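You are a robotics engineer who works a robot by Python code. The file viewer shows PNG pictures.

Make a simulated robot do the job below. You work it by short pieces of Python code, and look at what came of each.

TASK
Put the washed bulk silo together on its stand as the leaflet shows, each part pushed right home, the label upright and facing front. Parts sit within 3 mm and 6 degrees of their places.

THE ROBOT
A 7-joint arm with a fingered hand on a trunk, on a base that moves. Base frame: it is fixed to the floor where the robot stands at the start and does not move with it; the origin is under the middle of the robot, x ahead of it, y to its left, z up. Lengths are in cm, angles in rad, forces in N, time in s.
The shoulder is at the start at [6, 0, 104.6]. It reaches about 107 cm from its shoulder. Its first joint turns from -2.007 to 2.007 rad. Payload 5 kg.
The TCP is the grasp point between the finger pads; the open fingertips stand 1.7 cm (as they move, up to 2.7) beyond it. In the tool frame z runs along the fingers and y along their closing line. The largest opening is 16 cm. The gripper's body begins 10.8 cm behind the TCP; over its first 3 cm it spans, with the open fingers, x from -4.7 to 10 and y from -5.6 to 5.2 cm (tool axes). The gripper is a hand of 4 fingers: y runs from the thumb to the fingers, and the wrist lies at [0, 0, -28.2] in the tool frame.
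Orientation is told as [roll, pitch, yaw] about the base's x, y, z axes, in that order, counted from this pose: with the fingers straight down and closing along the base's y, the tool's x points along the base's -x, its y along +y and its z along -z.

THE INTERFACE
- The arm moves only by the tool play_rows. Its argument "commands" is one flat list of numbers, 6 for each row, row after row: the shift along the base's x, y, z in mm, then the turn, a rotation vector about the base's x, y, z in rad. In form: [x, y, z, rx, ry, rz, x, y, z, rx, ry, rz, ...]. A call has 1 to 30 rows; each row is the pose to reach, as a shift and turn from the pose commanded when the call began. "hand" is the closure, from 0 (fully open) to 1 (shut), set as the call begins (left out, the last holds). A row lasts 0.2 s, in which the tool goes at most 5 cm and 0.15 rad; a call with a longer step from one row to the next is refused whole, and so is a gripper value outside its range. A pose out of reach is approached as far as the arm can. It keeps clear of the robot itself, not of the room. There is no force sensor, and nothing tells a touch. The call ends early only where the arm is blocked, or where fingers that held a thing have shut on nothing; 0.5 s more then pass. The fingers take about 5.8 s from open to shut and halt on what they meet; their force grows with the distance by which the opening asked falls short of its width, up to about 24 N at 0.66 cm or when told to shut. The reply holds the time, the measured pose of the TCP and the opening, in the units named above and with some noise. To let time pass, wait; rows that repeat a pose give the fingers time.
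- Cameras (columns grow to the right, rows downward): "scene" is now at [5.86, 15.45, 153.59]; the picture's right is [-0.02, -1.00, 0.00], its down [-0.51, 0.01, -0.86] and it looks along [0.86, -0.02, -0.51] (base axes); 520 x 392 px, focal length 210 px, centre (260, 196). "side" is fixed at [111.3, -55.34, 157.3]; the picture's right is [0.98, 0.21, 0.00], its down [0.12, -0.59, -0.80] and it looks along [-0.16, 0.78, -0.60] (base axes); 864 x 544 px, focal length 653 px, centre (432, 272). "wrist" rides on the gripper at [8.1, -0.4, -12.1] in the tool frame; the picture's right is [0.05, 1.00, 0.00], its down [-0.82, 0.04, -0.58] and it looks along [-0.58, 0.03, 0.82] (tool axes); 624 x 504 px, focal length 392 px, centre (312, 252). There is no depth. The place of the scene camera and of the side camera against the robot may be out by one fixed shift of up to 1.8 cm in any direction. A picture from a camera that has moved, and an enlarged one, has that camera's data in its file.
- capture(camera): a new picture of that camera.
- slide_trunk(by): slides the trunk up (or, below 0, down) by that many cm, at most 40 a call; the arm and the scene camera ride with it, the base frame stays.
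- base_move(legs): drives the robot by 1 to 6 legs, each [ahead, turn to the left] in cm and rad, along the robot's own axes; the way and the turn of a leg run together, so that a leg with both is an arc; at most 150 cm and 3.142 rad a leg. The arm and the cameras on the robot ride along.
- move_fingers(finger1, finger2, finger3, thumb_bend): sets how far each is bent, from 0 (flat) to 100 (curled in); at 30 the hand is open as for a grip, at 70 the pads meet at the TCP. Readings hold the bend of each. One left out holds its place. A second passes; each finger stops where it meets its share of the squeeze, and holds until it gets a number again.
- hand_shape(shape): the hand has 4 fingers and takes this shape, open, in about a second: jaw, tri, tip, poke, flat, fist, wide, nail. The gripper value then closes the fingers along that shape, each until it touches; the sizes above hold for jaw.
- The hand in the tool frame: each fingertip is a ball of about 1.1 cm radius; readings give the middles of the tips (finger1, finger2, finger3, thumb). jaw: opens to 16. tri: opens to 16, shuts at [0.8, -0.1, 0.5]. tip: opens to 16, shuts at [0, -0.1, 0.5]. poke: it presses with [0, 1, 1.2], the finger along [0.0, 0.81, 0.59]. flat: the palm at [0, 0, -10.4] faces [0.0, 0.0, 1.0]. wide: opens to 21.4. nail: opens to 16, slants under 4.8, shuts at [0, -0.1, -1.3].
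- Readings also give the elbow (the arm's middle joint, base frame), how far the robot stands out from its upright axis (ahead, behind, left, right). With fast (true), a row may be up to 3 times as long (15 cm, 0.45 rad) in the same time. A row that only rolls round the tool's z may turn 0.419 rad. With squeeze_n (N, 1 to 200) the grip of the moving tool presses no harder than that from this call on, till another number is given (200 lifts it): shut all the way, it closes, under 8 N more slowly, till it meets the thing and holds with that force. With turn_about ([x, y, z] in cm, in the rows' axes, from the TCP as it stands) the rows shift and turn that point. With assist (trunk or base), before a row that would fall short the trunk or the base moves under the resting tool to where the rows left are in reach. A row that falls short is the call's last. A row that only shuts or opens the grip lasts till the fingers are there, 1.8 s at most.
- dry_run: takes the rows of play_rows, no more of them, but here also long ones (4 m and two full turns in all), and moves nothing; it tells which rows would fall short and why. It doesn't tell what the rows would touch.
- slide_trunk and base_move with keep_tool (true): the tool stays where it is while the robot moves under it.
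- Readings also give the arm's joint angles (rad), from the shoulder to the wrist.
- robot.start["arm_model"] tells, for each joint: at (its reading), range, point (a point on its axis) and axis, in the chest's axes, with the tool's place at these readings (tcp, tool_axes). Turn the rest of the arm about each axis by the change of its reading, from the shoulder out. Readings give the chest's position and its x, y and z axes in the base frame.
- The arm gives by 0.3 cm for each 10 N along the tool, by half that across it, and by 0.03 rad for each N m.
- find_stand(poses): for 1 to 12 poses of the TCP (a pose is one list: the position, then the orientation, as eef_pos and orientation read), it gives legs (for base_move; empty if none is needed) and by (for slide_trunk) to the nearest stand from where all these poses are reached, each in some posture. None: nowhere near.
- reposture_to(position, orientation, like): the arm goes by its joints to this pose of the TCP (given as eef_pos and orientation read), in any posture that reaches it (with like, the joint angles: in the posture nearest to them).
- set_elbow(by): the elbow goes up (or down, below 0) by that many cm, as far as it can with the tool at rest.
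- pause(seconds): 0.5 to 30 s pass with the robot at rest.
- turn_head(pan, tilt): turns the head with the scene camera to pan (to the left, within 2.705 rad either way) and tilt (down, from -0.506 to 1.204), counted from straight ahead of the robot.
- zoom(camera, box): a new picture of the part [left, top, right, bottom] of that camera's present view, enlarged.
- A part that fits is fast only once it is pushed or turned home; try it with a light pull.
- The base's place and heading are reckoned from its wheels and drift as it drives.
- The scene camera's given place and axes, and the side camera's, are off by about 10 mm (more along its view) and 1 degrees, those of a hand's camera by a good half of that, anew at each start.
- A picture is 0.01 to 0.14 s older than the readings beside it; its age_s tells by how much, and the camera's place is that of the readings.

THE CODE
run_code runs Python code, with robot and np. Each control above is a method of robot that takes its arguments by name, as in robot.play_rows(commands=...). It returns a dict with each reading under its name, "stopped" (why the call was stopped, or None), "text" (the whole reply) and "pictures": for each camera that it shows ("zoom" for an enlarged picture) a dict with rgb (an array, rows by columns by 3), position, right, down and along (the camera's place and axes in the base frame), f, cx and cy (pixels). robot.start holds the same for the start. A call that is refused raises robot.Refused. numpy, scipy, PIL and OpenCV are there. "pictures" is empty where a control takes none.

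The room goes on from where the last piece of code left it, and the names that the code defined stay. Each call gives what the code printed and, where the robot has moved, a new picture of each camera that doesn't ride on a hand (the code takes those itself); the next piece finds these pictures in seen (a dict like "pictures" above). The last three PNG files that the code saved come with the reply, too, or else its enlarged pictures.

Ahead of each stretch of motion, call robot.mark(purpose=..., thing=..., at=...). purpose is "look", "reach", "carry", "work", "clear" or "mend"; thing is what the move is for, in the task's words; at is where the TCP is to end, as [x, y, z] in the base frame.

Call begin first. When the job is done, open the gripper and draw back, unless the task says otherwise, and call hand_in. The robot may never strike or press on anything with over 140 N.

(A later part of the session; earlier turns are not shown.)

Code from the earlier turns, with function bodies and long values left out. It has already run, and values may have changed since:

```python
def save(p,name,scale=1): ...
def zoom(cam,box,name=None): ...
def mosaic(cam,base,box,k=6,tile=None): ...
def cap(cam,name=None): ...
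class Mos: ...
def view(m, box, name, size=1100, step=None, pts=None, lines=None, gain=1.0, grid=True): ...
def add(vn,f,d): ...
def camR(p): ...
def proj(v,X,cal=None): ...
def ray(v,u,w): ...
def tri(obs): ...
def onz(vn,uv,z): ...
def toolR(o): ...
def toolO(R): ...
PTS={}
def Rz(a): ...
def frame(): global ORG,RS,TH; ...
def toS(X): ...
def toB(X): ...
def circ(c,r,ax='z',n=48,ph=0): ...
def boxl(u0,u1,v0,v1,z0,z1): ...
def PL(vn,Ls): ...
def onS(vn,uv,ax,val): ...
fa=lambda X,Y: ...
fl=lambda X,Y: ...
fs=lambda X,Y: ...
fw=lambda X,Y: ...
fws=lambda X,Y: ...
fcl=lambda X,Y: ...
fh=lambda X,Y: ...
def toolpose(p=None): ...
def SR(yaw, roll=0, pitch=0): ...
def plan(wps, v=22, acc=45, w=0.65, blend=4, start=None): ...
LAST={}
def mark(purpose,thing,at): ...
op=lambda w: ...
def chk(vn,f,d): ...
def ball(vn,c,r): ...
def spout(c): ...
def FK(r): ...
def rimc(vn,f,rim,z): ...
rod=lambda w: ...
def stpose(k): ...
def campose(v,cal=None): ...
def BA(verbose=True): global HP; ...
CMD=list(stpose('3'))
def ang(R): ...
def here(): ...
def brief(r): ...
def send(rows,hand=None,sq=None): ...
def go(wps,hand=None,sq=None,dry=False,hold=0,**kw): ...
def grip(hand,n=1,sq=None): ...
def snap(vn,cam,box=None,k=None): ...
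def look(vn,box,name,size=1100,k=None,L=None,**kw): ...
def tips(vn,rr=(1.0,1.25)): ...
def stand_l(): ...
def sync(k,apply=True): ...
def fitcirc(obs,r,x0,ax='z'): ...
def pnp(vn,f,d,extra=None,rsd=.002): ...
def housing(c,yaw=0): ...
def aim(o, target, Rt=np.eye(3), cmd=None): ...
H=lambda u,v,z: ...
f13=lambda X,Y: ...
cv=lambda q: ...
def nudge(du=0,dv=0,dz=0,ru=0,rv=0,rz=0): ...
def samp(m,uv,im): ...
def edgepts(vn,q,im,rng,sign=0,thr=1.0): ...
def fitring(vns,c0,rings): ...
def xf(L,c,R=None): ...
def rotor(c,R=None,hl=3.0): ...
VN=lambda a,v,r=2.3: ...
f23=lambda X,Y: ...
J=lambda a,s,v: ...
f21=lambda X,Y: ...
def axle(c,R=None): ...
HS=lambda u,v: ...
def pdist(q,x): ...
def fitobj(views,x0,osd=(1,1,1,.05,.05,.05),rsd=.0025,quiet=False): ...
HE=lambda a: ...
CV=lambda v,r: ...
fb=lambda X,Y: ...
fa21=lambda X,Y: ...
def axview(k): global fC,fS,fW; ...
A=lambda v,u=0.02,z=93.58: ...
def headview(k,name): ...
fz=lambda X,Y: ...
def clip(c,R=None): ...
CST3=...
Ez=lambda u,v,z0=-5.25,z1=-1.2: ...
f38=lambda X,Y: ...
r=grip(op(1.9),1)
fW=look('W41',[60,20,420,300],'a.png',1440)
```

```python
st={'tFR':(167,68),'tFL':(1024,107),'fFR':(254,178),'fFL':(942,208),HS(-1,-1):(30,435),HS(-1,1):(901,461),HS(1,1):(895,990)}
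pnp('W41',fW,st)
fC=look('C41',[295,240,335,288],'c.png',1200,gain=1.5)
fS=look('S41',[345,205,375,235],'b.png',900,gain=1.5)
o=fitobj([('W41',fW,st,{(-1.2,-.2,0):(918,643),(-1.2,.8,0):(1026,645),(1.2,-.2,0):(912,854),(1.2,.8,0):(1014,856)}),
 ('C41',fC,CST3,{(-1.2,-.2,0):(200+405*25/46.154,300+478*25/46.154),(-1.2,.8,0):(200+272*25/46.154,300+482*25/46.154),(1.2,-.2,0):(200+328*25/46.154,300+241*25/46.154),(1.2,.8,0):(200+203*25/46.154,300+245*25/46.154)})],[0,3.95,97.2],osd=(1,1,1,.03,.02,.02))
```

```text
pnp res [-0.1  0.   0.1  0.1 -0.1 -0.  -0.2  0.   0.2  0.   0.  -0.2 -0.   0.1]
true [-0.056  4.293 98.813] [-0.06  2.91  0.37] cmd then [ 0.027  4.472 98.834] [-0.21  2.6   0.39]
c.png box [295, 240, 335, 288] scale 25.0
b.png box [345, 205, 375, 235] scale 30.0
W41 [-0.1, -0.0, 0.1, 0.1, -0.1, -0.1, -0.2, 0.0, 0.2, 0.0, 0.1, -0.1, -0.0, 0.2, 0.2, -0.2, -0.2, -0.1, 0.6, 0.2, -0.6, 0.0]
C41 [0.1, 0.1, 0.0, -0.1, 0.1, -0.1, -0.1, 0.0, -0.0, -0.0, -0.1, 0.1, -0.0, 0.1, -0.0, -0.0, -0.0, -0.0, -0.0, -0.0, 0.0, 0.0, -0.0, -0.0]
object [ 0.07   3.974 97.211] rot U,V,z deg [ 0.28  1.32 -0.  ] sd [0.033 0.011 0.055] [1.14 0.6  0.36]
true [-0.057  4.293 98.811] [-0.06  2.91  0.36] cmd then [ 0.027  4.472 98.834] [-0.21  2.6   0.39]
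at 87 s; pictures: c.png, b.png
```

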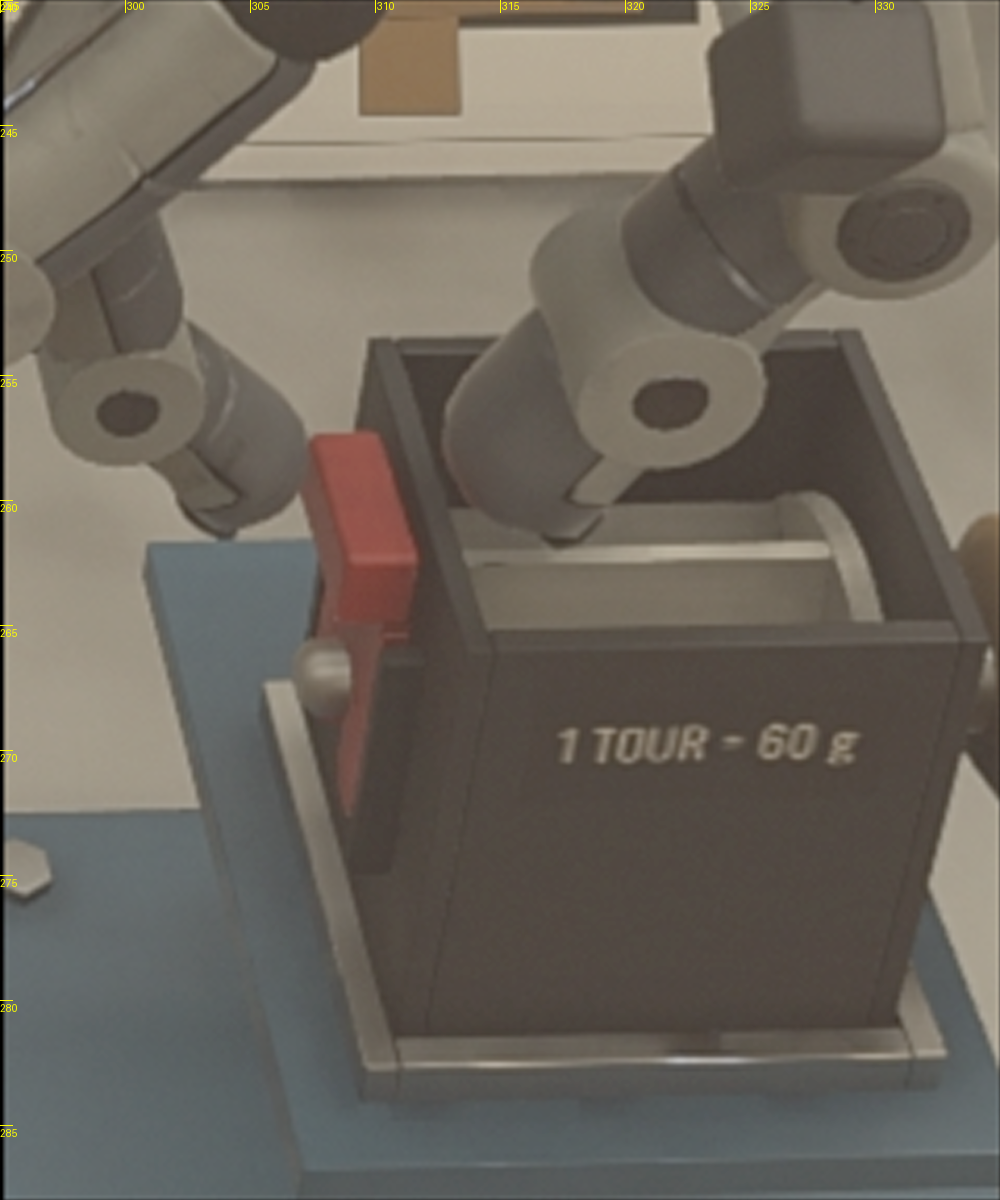

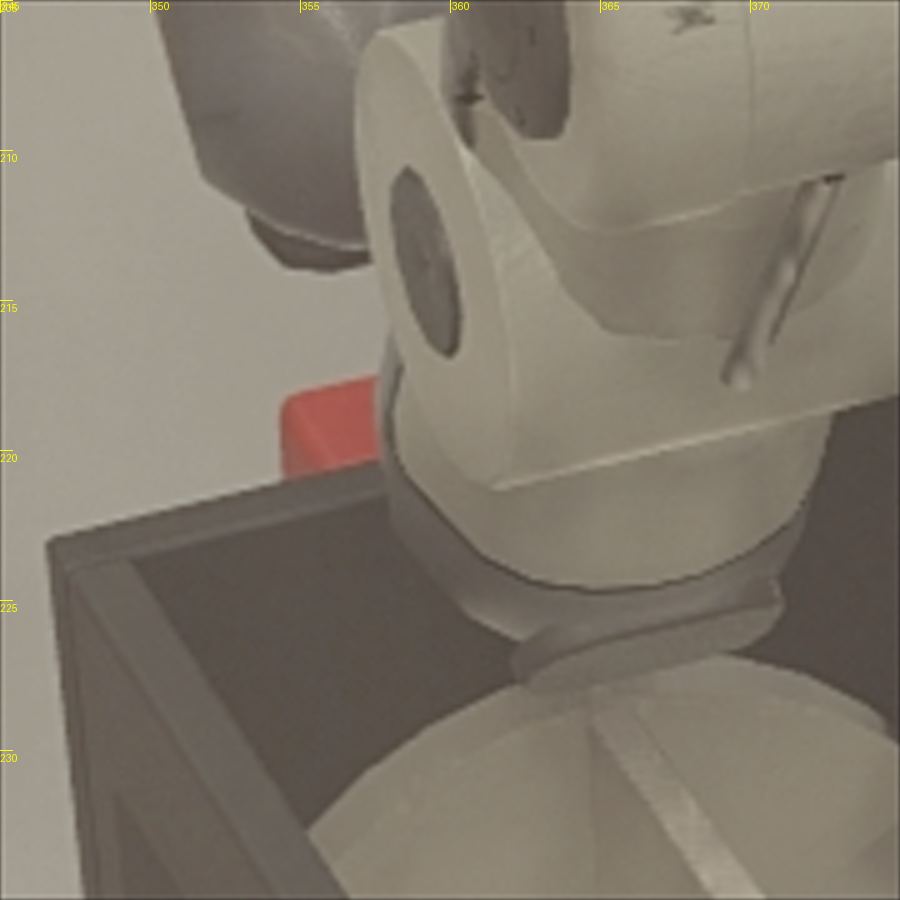

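```python
mark('work','clip',[0.05,2.42,98.3])
p0=toS(CMD[0])
r=go([([0.05,4.1,99.5],SR(-.2,1.8,.4),6),([0.07,2.42,99.45],SR(-.2,0,.4),6)],blend=.5)
fW=look('W42',[110,20,470,300],'a.png',1440)
fC=look('C42',[295,240,335,288],'c.png',1200,gain=1.5)
```

```text
3 rows {'stopped': None, 'clock': 87.9, 'opening': 2.0, 'bend': [2.0, 65.0, 2.0, 65.0], 'fingertips': [[3.02, 12.27, -1.32], [0.03, 1.98, 0.64], [-2.96, 12.47, -1.52], [0.02, -2.34, 0.42]], 'joint angles': [0.094, 0.288, -0.023, 1.717, -0.367, 1.353, -2.073], 'chest position': [30.94, 2.9, 104.68]}
CMD [ 0.07  2.42 99.45] [-0.2  0.   0.4]  read [ 0.156  2.191 99.38 ] [0.01 0.46 0.52]
a.png box [110, 20, 470, 300] scale 4.0
c.png box [295, 240, 335, 288] scale 25.0
at 88 s; pictures: scene, side, a.png, c.png
```

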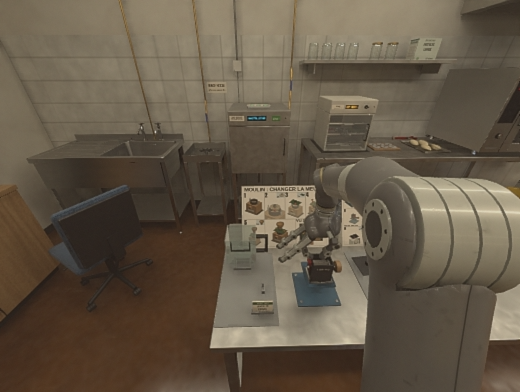

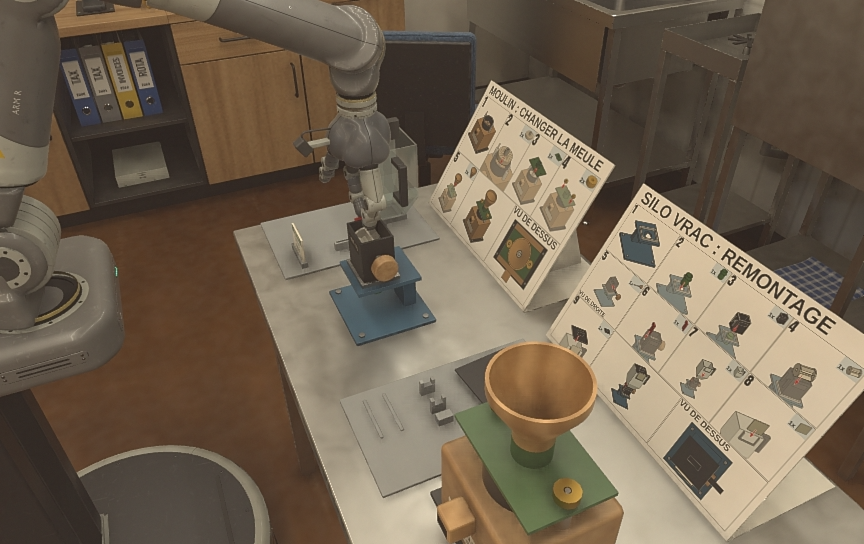

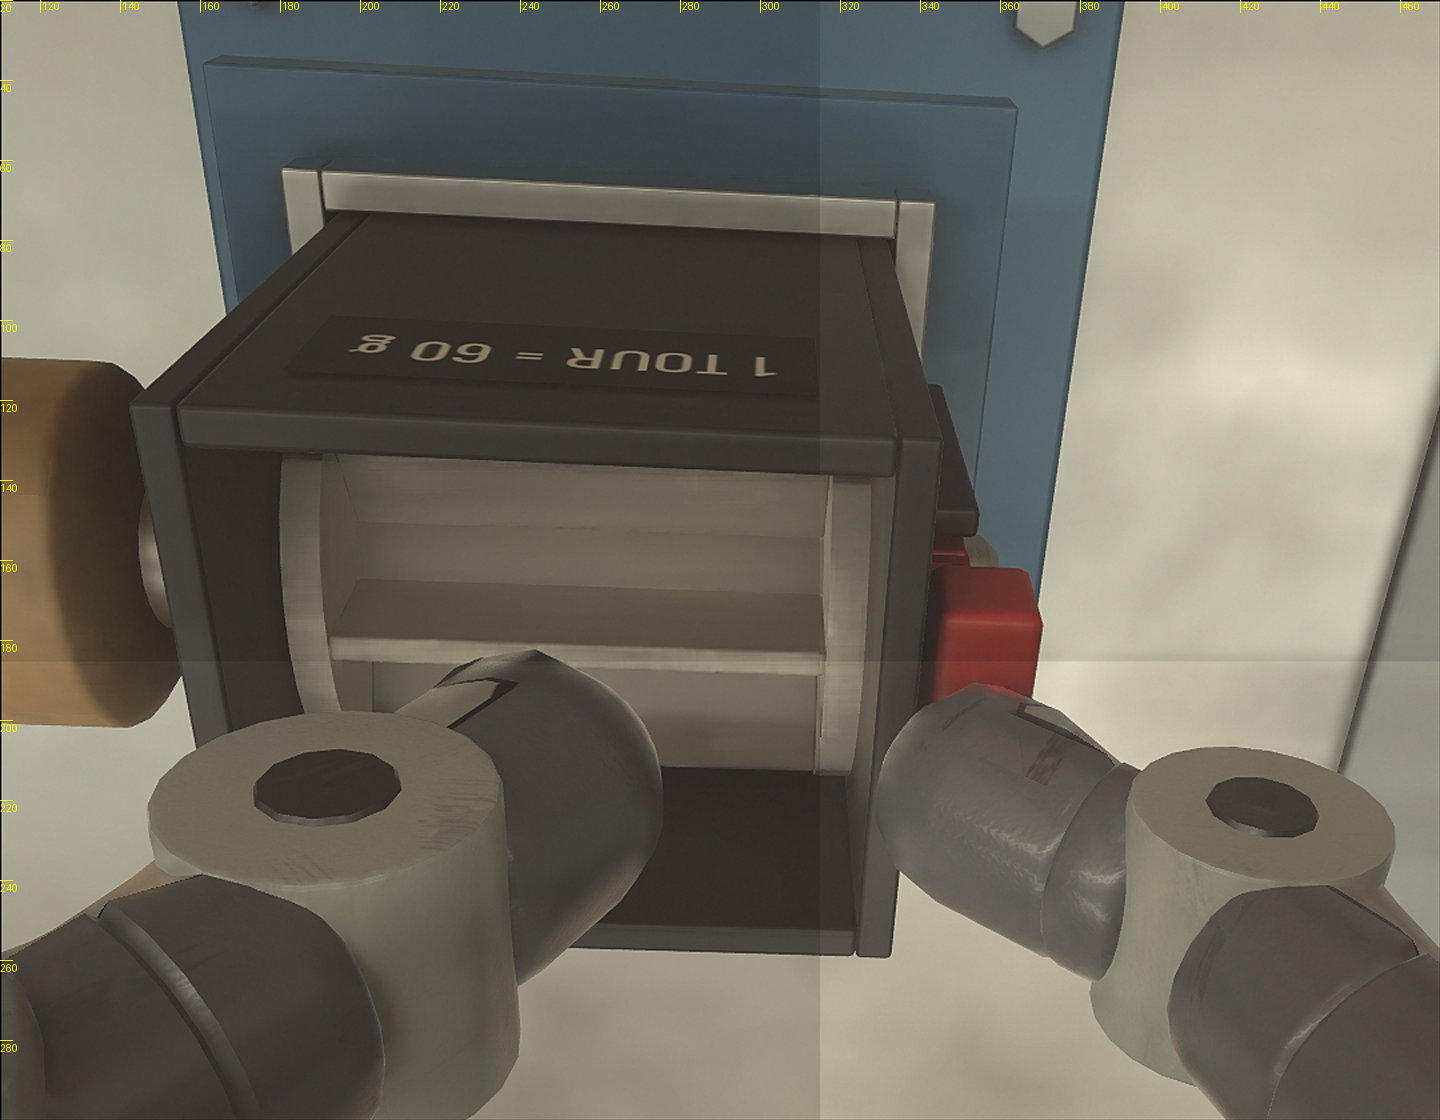

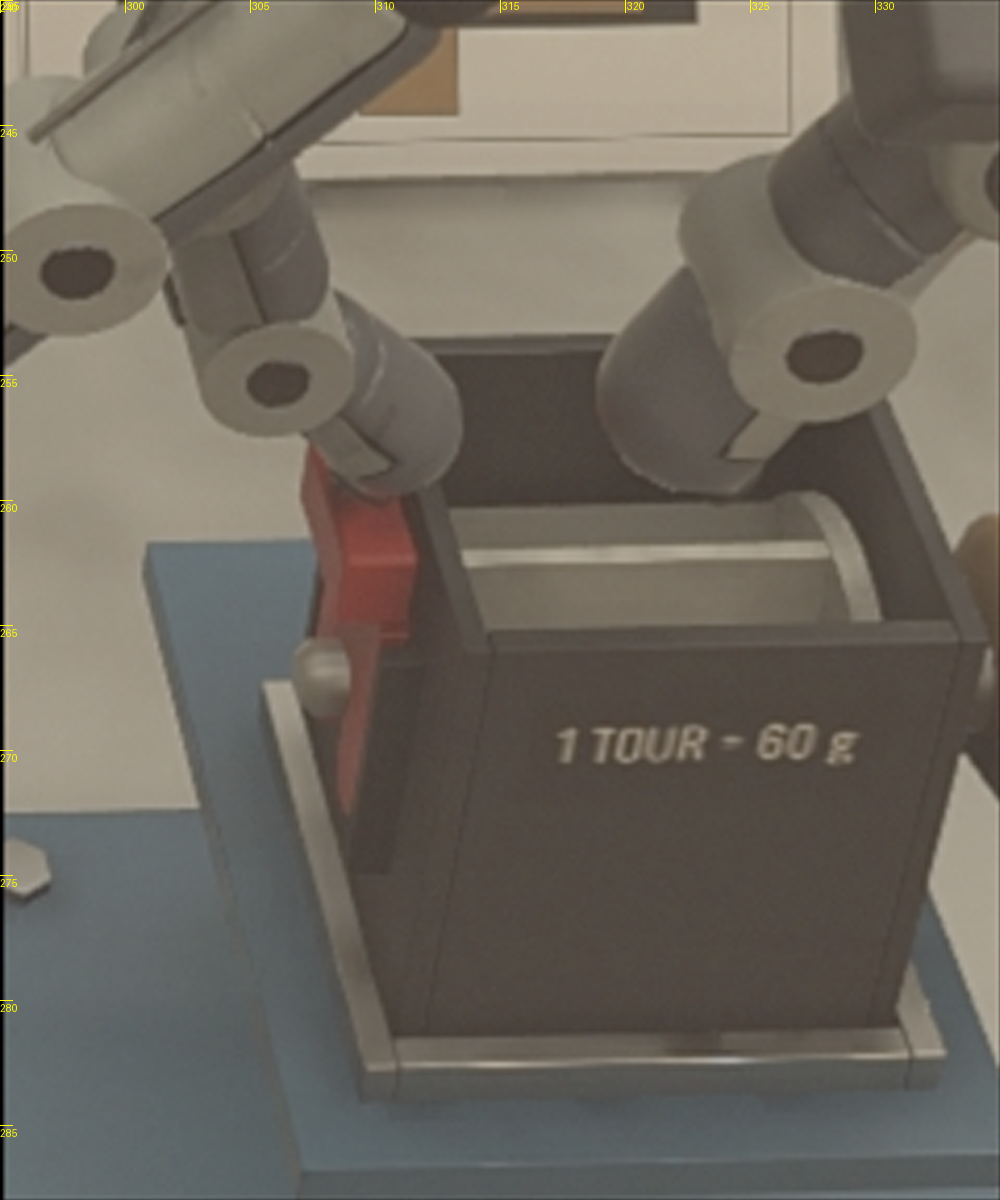

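```python
st={'tFR':(204,64),'tFL':(1018,107),'fFR':(282,168),'fFL':(936,203),HS(-1,-1):(130,404),HS(-1,1):(943,439),HS(1,1):(891,958)}
pnp('W42',fW,st)
P,R=stpose('42'); print(toS(P+R@[.03,1.98,.64]),toS(P+R@[.02,-2.34,.42]))
```

```text
pnp res [-0.3 -0.1  0.2 -0.1  0.   0.2 -0.   0.2  0.1 -0.2  0.   0.2 -0.  -0.1]
true [ 0.02   2.209 99.397] [-0.07  0.39  0.49] cmd then [ 0.07  2.42 99.45] [-0.2  0.   0.4]
[-0.01262711  4.1929531  98.77047413] [-0.00603759 -0.12845626 98.96094131]
at 88 s; pictures: none, as the robot has not moved
```

```python
r=send([nudge(dv=.2,dz=-.25),nudge(dv=.2,dz=-.55),nudge(dv=.18,dz=-.85),nudge(dv=.16,dz=-1.15),nudge(dv=.16,dz=-1.15)])
fW=look('W43',[110,20,470,300],'a.png',1440)
fC=look('C43',[295,240,335,288],'c.png',1200,gain=1.5)
fS=look('S43',[340,195,390,245],'b.png',1000,gain=1.5)
```

```text
5 rows {'stopped': None, 'clock': 89.4, 'opening': 2.13, 'bend': [2.0, 67.0, 2.0, 65.0], 'fingertips': [[3.02, 12.27, -1.32], [0.0, 1.82, 0.53], [-2.96, 12.47, -1.52], [0.02, -2.34, 0.42]], 'joint angles': [0.091, 0.29, -0.019, 1.733, -0.356, 1.323, -2.059], 'chest position': [30.98, 2.9, 104.46]}
CMD [ 0.07  2.58 98.3 ] [-0.2  0.   0.4]  read [ 0.11  2.52 98.84] [0.07 0.57 0.12]
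a.png box [110, 20, 470, 300] scale 4.0
c.png box [295, 240, 335, 288] scale 25.0
b.png box [340, 195, 390, 245] scale 20.0
at 89 s; pictures: scene, side, a.png, c.png, b.png
```

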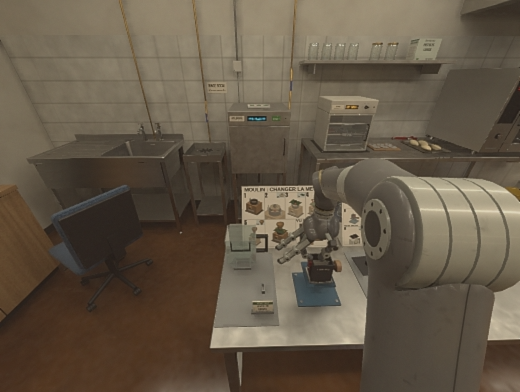

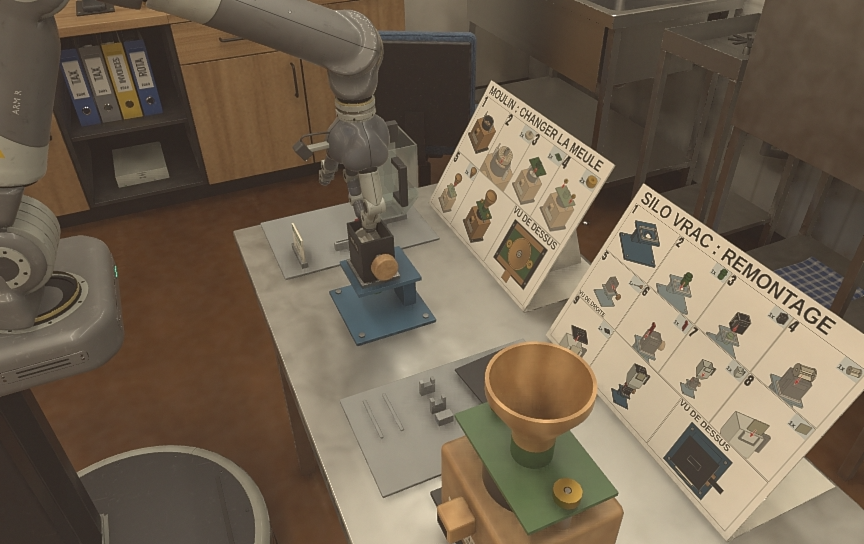

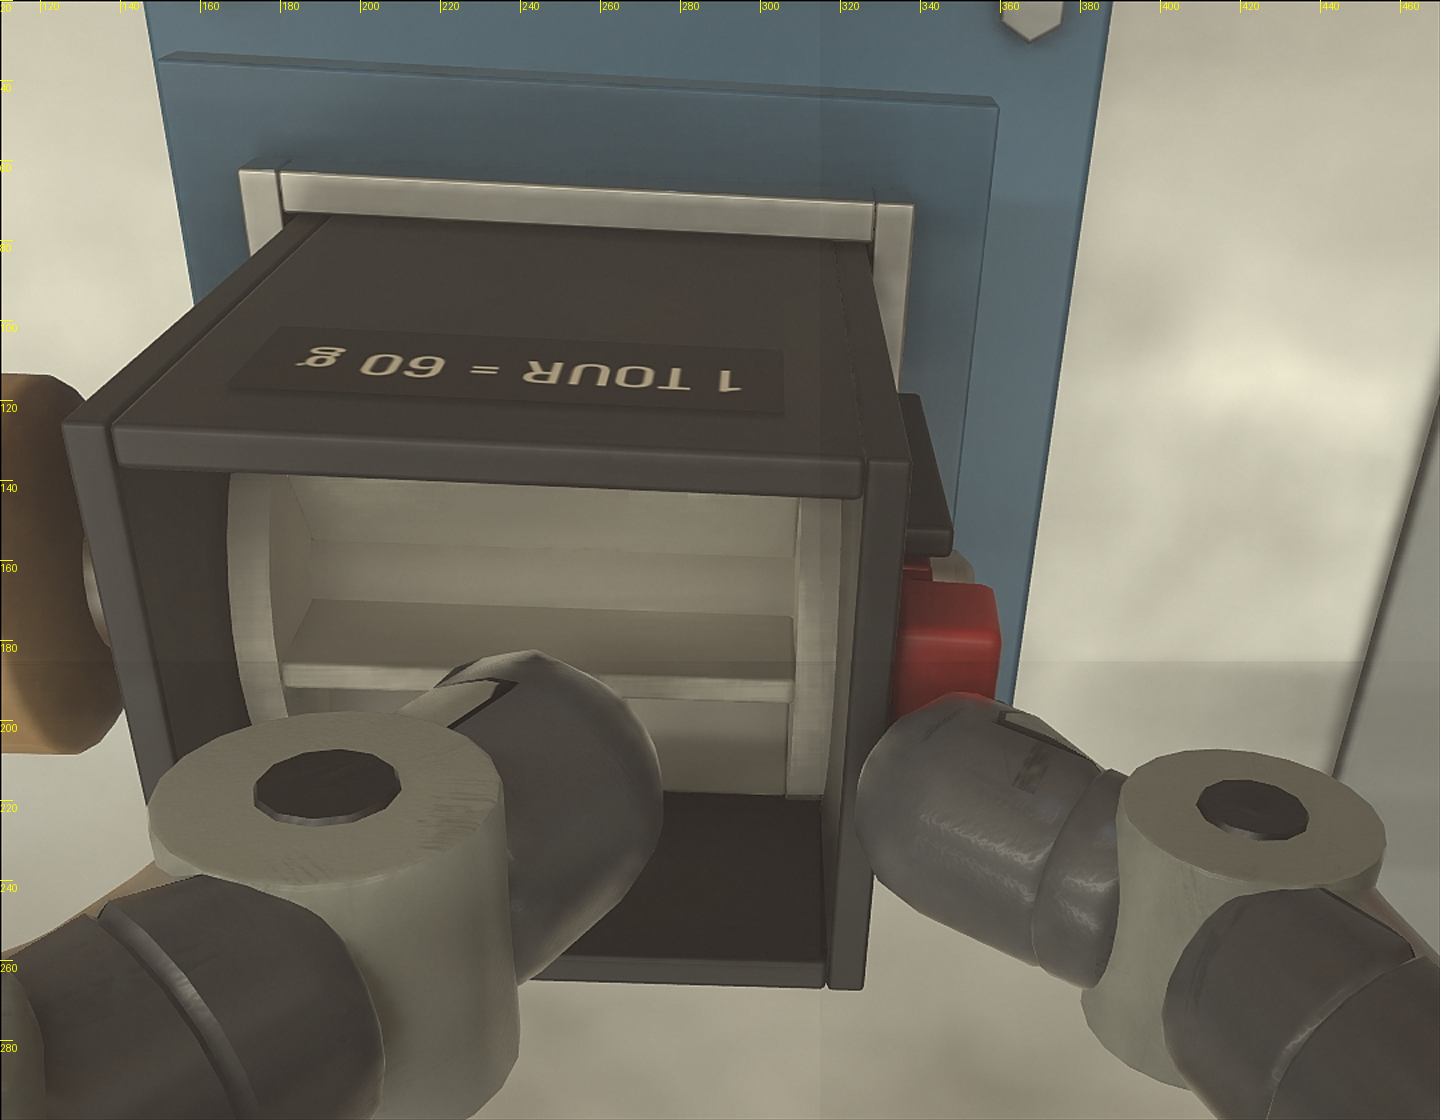

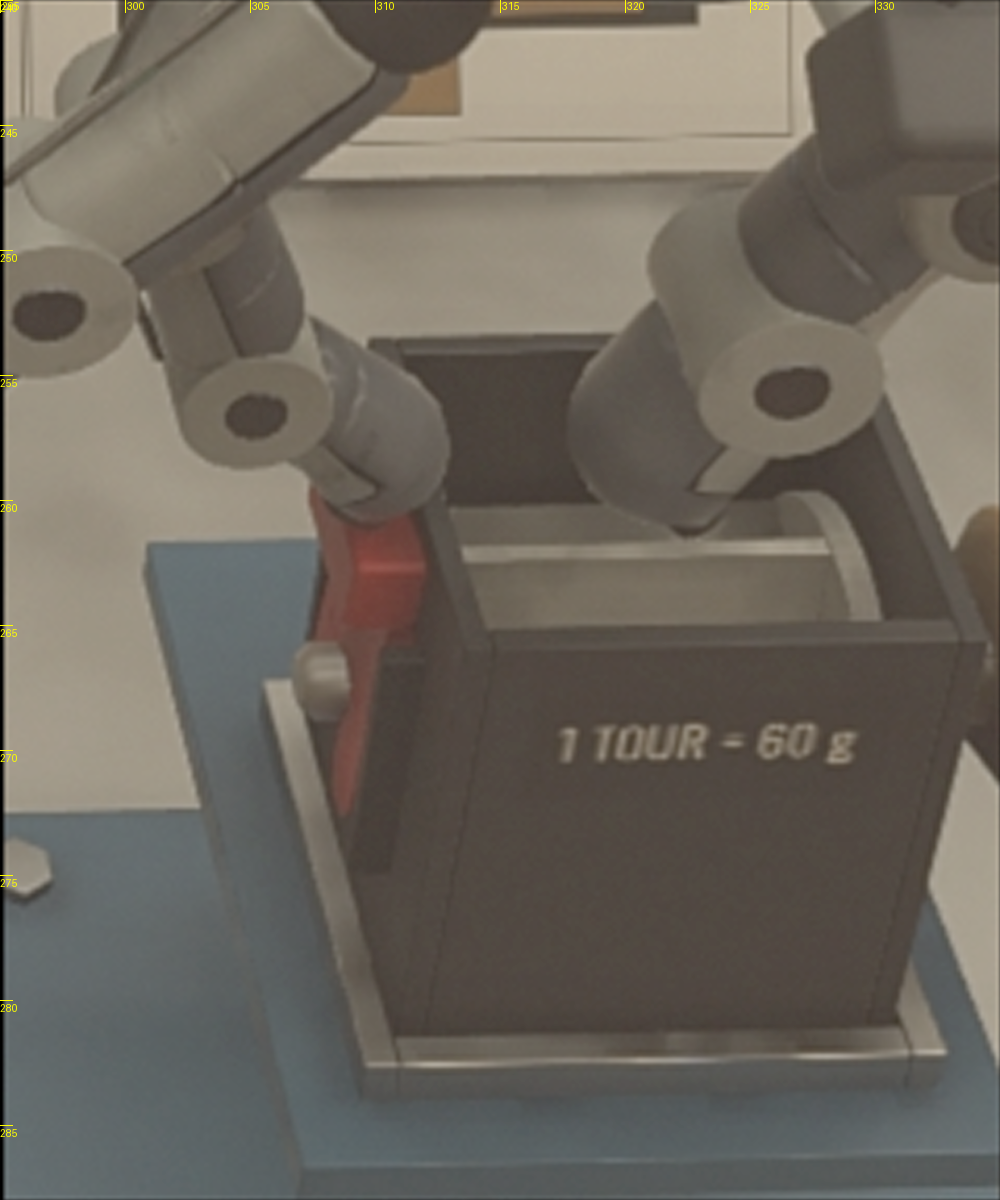

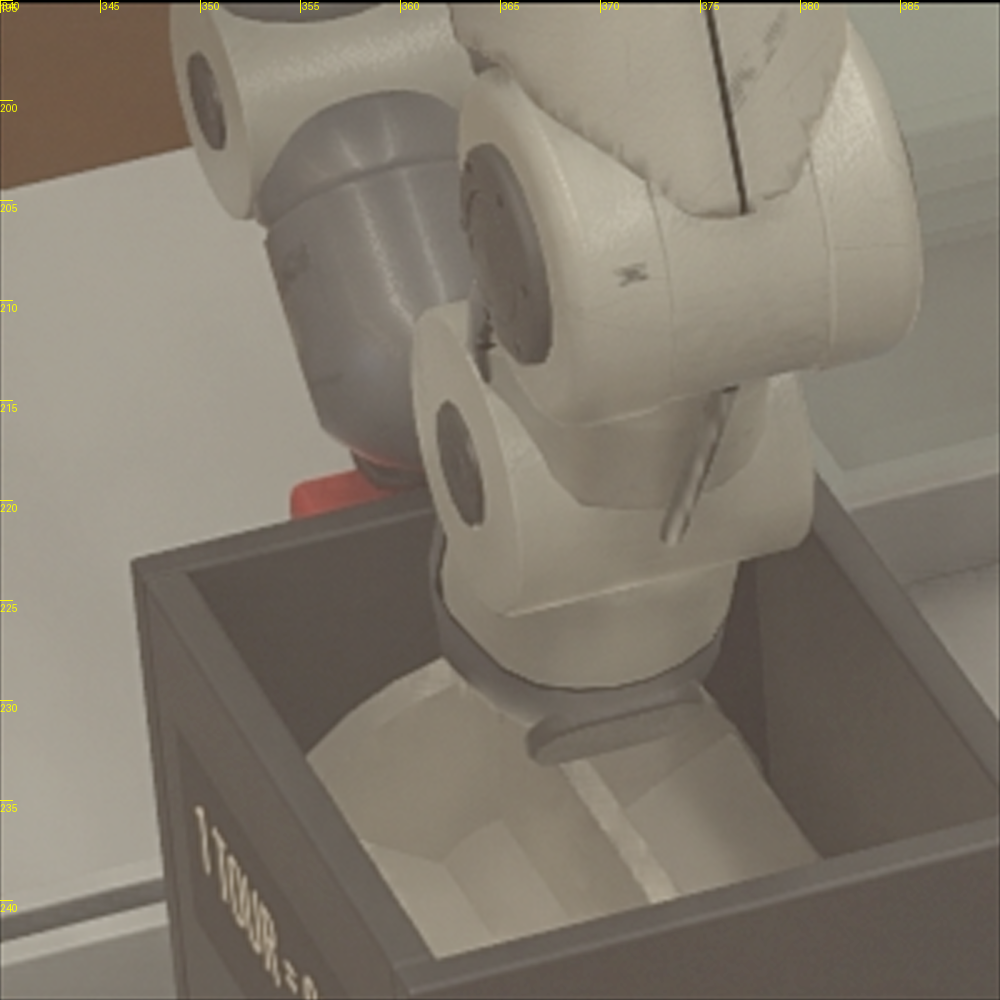

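```python
st={'tFR':(158,60),'tFL':(1000,106),'fFR':(239,170),'fFL':(914,205),HS(-1,-1):(62,424),HS(-1,1):(912,461),HS(1,1):(863,990)}
o=fitobj([('W43',fW,st,{(-1.2,.8,0):(1002,640)}),
 ('C43',fC,CST3,{(-1.2,-.2,0):(427,565),(-1.2,.8,0):(357,567)})],[0,3.95,97.2],osd=(1,1,1,.03,.02,.02))
for a,b in [('c.png',None)]:
    pass
f=look('S43',[560,300,720,400],'b.png',1400)
```

```text
W43 [-0.3, 0.1, 0.0, -0.1, -0.0, -0.1, 0.0, 0.3, 0.1, -0.2, -0.0, 0.1, 0.1, -0.1, 0.0, 0.0]
C43 [0.1, 0.1, 0.0, -0.1, 0.1, -0.1, -0.1, 0.0, -0.0, -0.0, -0.1, 0.0, -0.0, 0.1, -0.1, -0.0, 0.0, 0.0, -0.0, -0.0]
object [ 0.078  3.83  97.086] rot U,V,z deg [-0.06 -0.    0.12] sd [0.038 0.027 0.065] [1.57 1.15 1.08]
true [ 0.027  2.543 98.745] [-0.02  0.43  0.02] cmd then [ 0.07  2.58 98.3 ] [-0.2  0.   0.4]
b.png box [560, 300, 720, 400] scale 8.75
at 89 s; pictures: b.png
```

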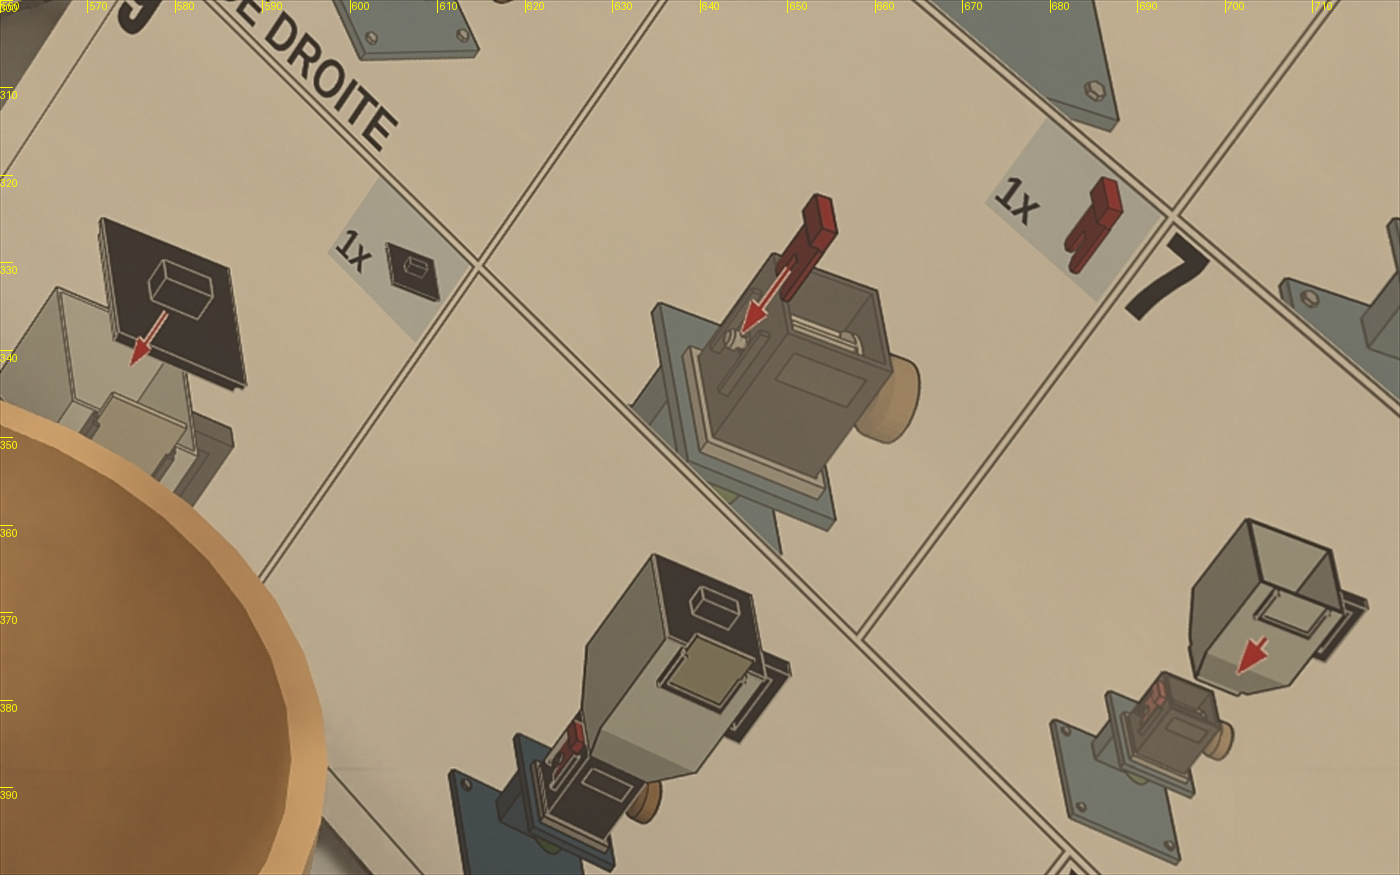

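```python
for k,v in PTS.items():
    s=toS(v)
    if s[1]>8 or s[0]>20: print(k,s.round(2))
fS=look('S43',[350,110,440,235],'b.png',1250,gain=1.4)
fC=look('C43',[220,215,275,275],'c.png',1200,gain=1.4)
def dry(wps):
    rows=[]
    from scipy.spatial.transform import Rotation as Ro
    for p,R in wps:
        rows+=list((toB(p)-CMD[0])*10)+list(Ro.from_matrix(R@CMD[1].T).as_rotvec())
    print(robot.dry_run(commands=[float(x) for x in rows])['text'])
R9=SR(-90)
dry([([0,3,104],SR(0)),([13.55,29,104],R9),([13.55,29,96],R9),([13.55,29,116],R9),([0,0,116],R9),([0,0,111.5],R9),([0,0,119],R9),([-8.3,21,100],R9),([-8.3,21,86.5],R9),([-8.3,21,110],R9),([-5.4,0,123],R9),([-5.4,0,116],R9),([11,-26.7,110],R9),([11,-26.7,83.5],SR(-84.5)),([11,-26.7,110],R9),([0,0,123],R9),([0,0,117],R9)])
```

```text
chFRb [-1.19 19.94 80.55]
clT [ 0.49 20.91 85.78]
hBL [-3.77 33.71 89.12]
hBR [-3.75 26.55 89.12]
hFL [-9.55 33.69 89.14]
hFR [-9.54 26.55 89.12]
hFRb [-9.51 26.56 80.56]
hoBR [18.6  23.08 98.75]
hsFRb [10.49 25.29 80.55]
lbL [-8.28 24.49 86.75]
lbR [-8.27 17.56 86.72]
lhFRb [-9.11 17.04 80.55]
ltBR [19.93 15.54 80.53]
ltFR [-12.98  15.5   80.52]
hoBL [18.55 35.08 98.73]
hoFL [ 8.52 35.04 98.73]
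hoFR [ 8.49 23.04 98.74]
rtBR [ 20.06 -37.44  80.52]
rtBL [ 20.04 -18.56  80.49]
hFLb [-9.53 33.72 80.6 ]
b.png box [350, 110, 440, 235] scale 10.0
c.png box [220, 215, 275, 275] scale 20.0
would fall short: row 4, 13, 15 (row 4: the arm is stretched; short by 0.7 cm and 0.0 rad; another posture of the arm reaches the last pose; with assist the robot looks for a place from which the rows are in reach)
fingertips at the last pose, as now bent (base frame): [[90.4, 39.7, 118.3], [83.7, 31.2, 116.5], [94.1, 35.0, 118.5], [80.4, 28.8, 116.5]]
at 89 s; pictures: scene, side, b.png, c.png
```

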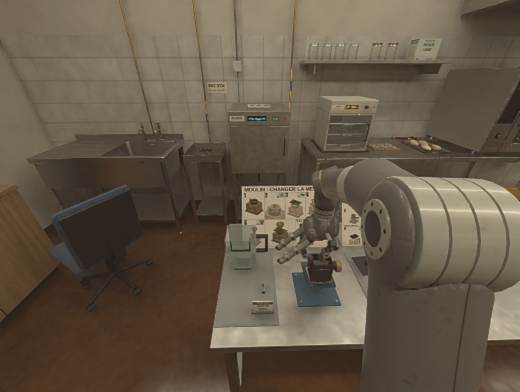

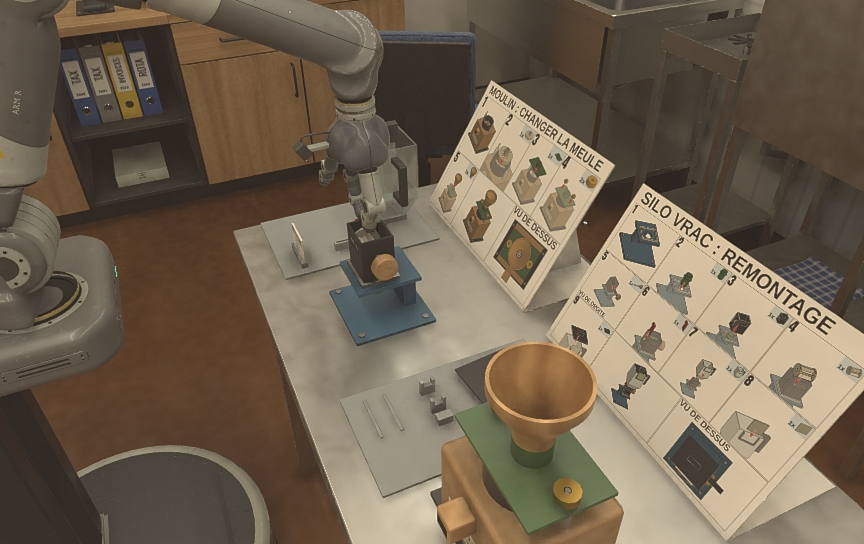

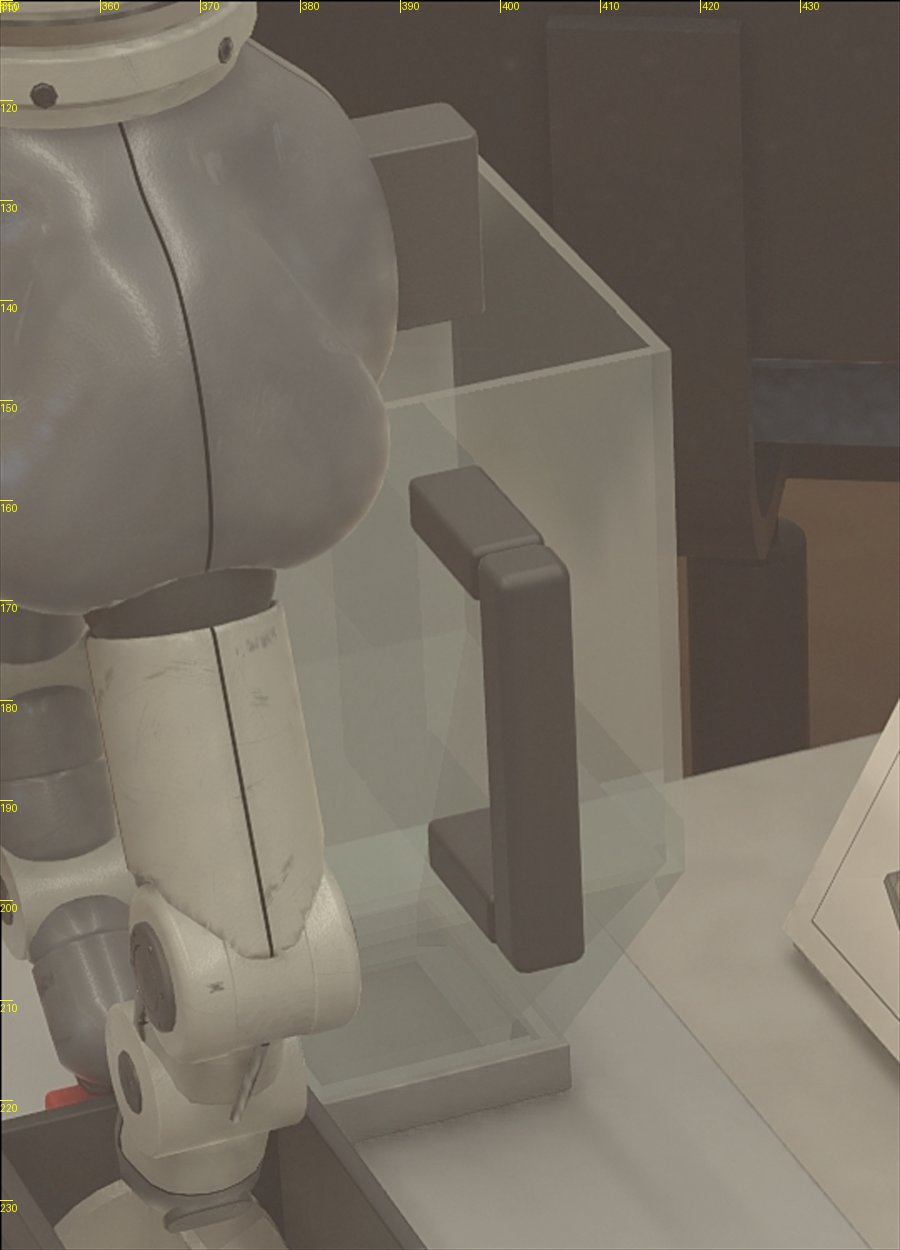

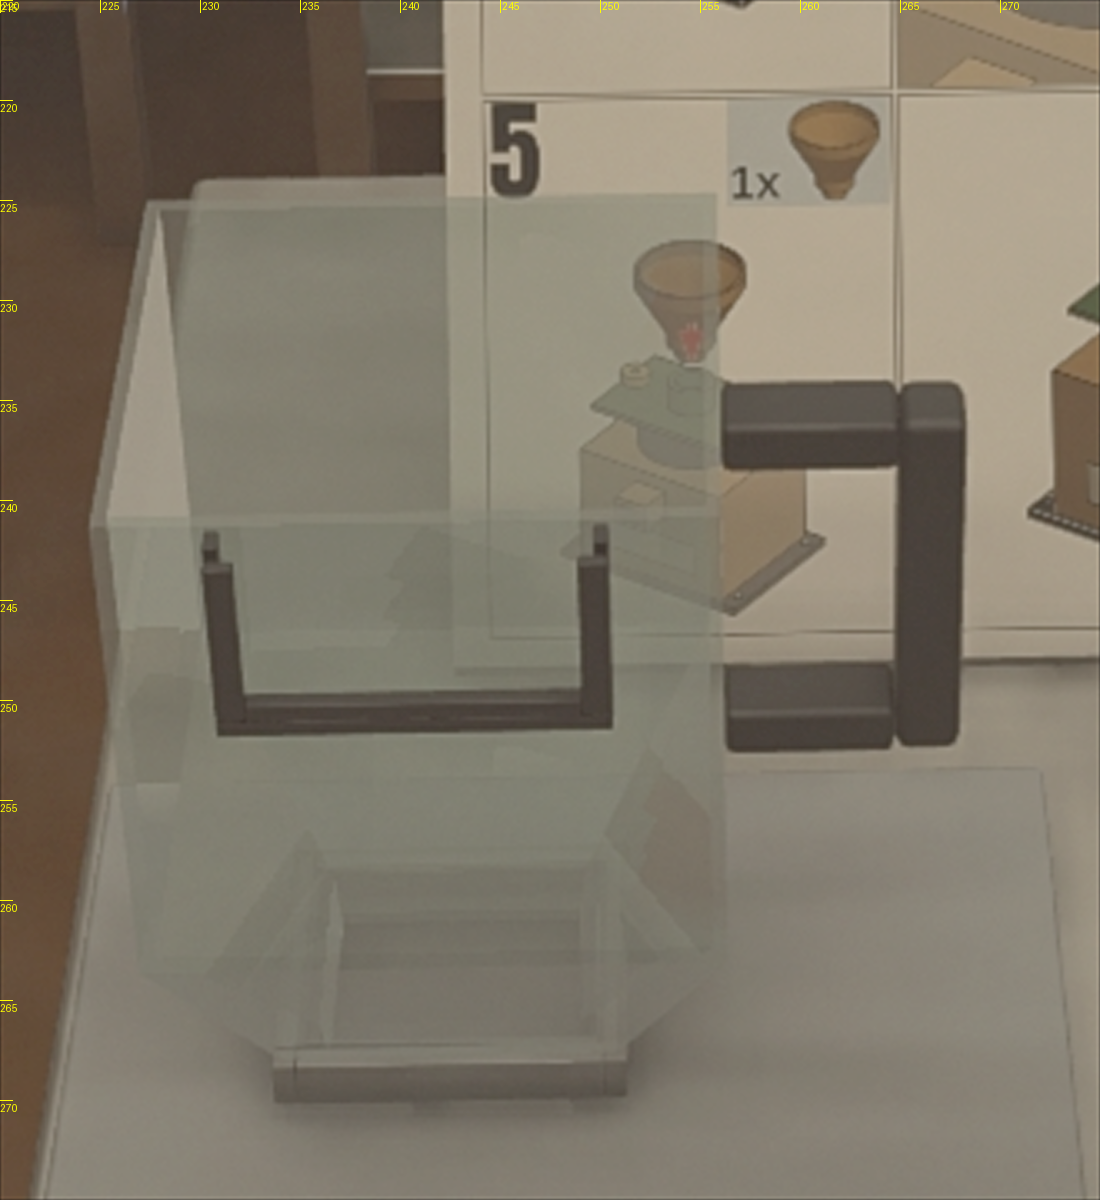

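```python
mark('clear','clip',[0.3,3.0,102.5])
r=go([([0.07,2.45,99.3],None,6),([0.3,3.0,102.5],None,16)],blend=.5)
fW=look('W44',[110,20,430,260],'a.png',1280)
fC=look('C44',[295,240,335,288],'c.png',1200,gain=1.5)
print(toS(tri({'S43':(492,81),'C43':(241,186)})) if False else '')
```

```text
4 rows {'stopped': None, 'clock': 90.7, 'opening': 2.0, 'bend': [2.0, 65.0, 2.0, 65.0], 'fingertips': [[3.02, 12.27, -1.32], [0.03, 2.04, 0.69], [-2.96, 12.47, -1.52], [0.02, -2.34, 0.42]], 'joint angles': [0.086, 0.264, -0.017, 1.669, -0.405, 1.436, -2.087], 'chest position': [30.91, 2.91, 104.61]}
CMD [  0.3   3.  102.5] [-0.2  0.   0.4]  read [  0.172   2.623 102.42 ] [-0.04  0.11  0.23]
a.png box [110, 20, 430, 260] scale 4.0
c.png box [295, 240, 335, 288] scale 25.0

at 91 s; pictures: scene, side, a.png, c.png
```

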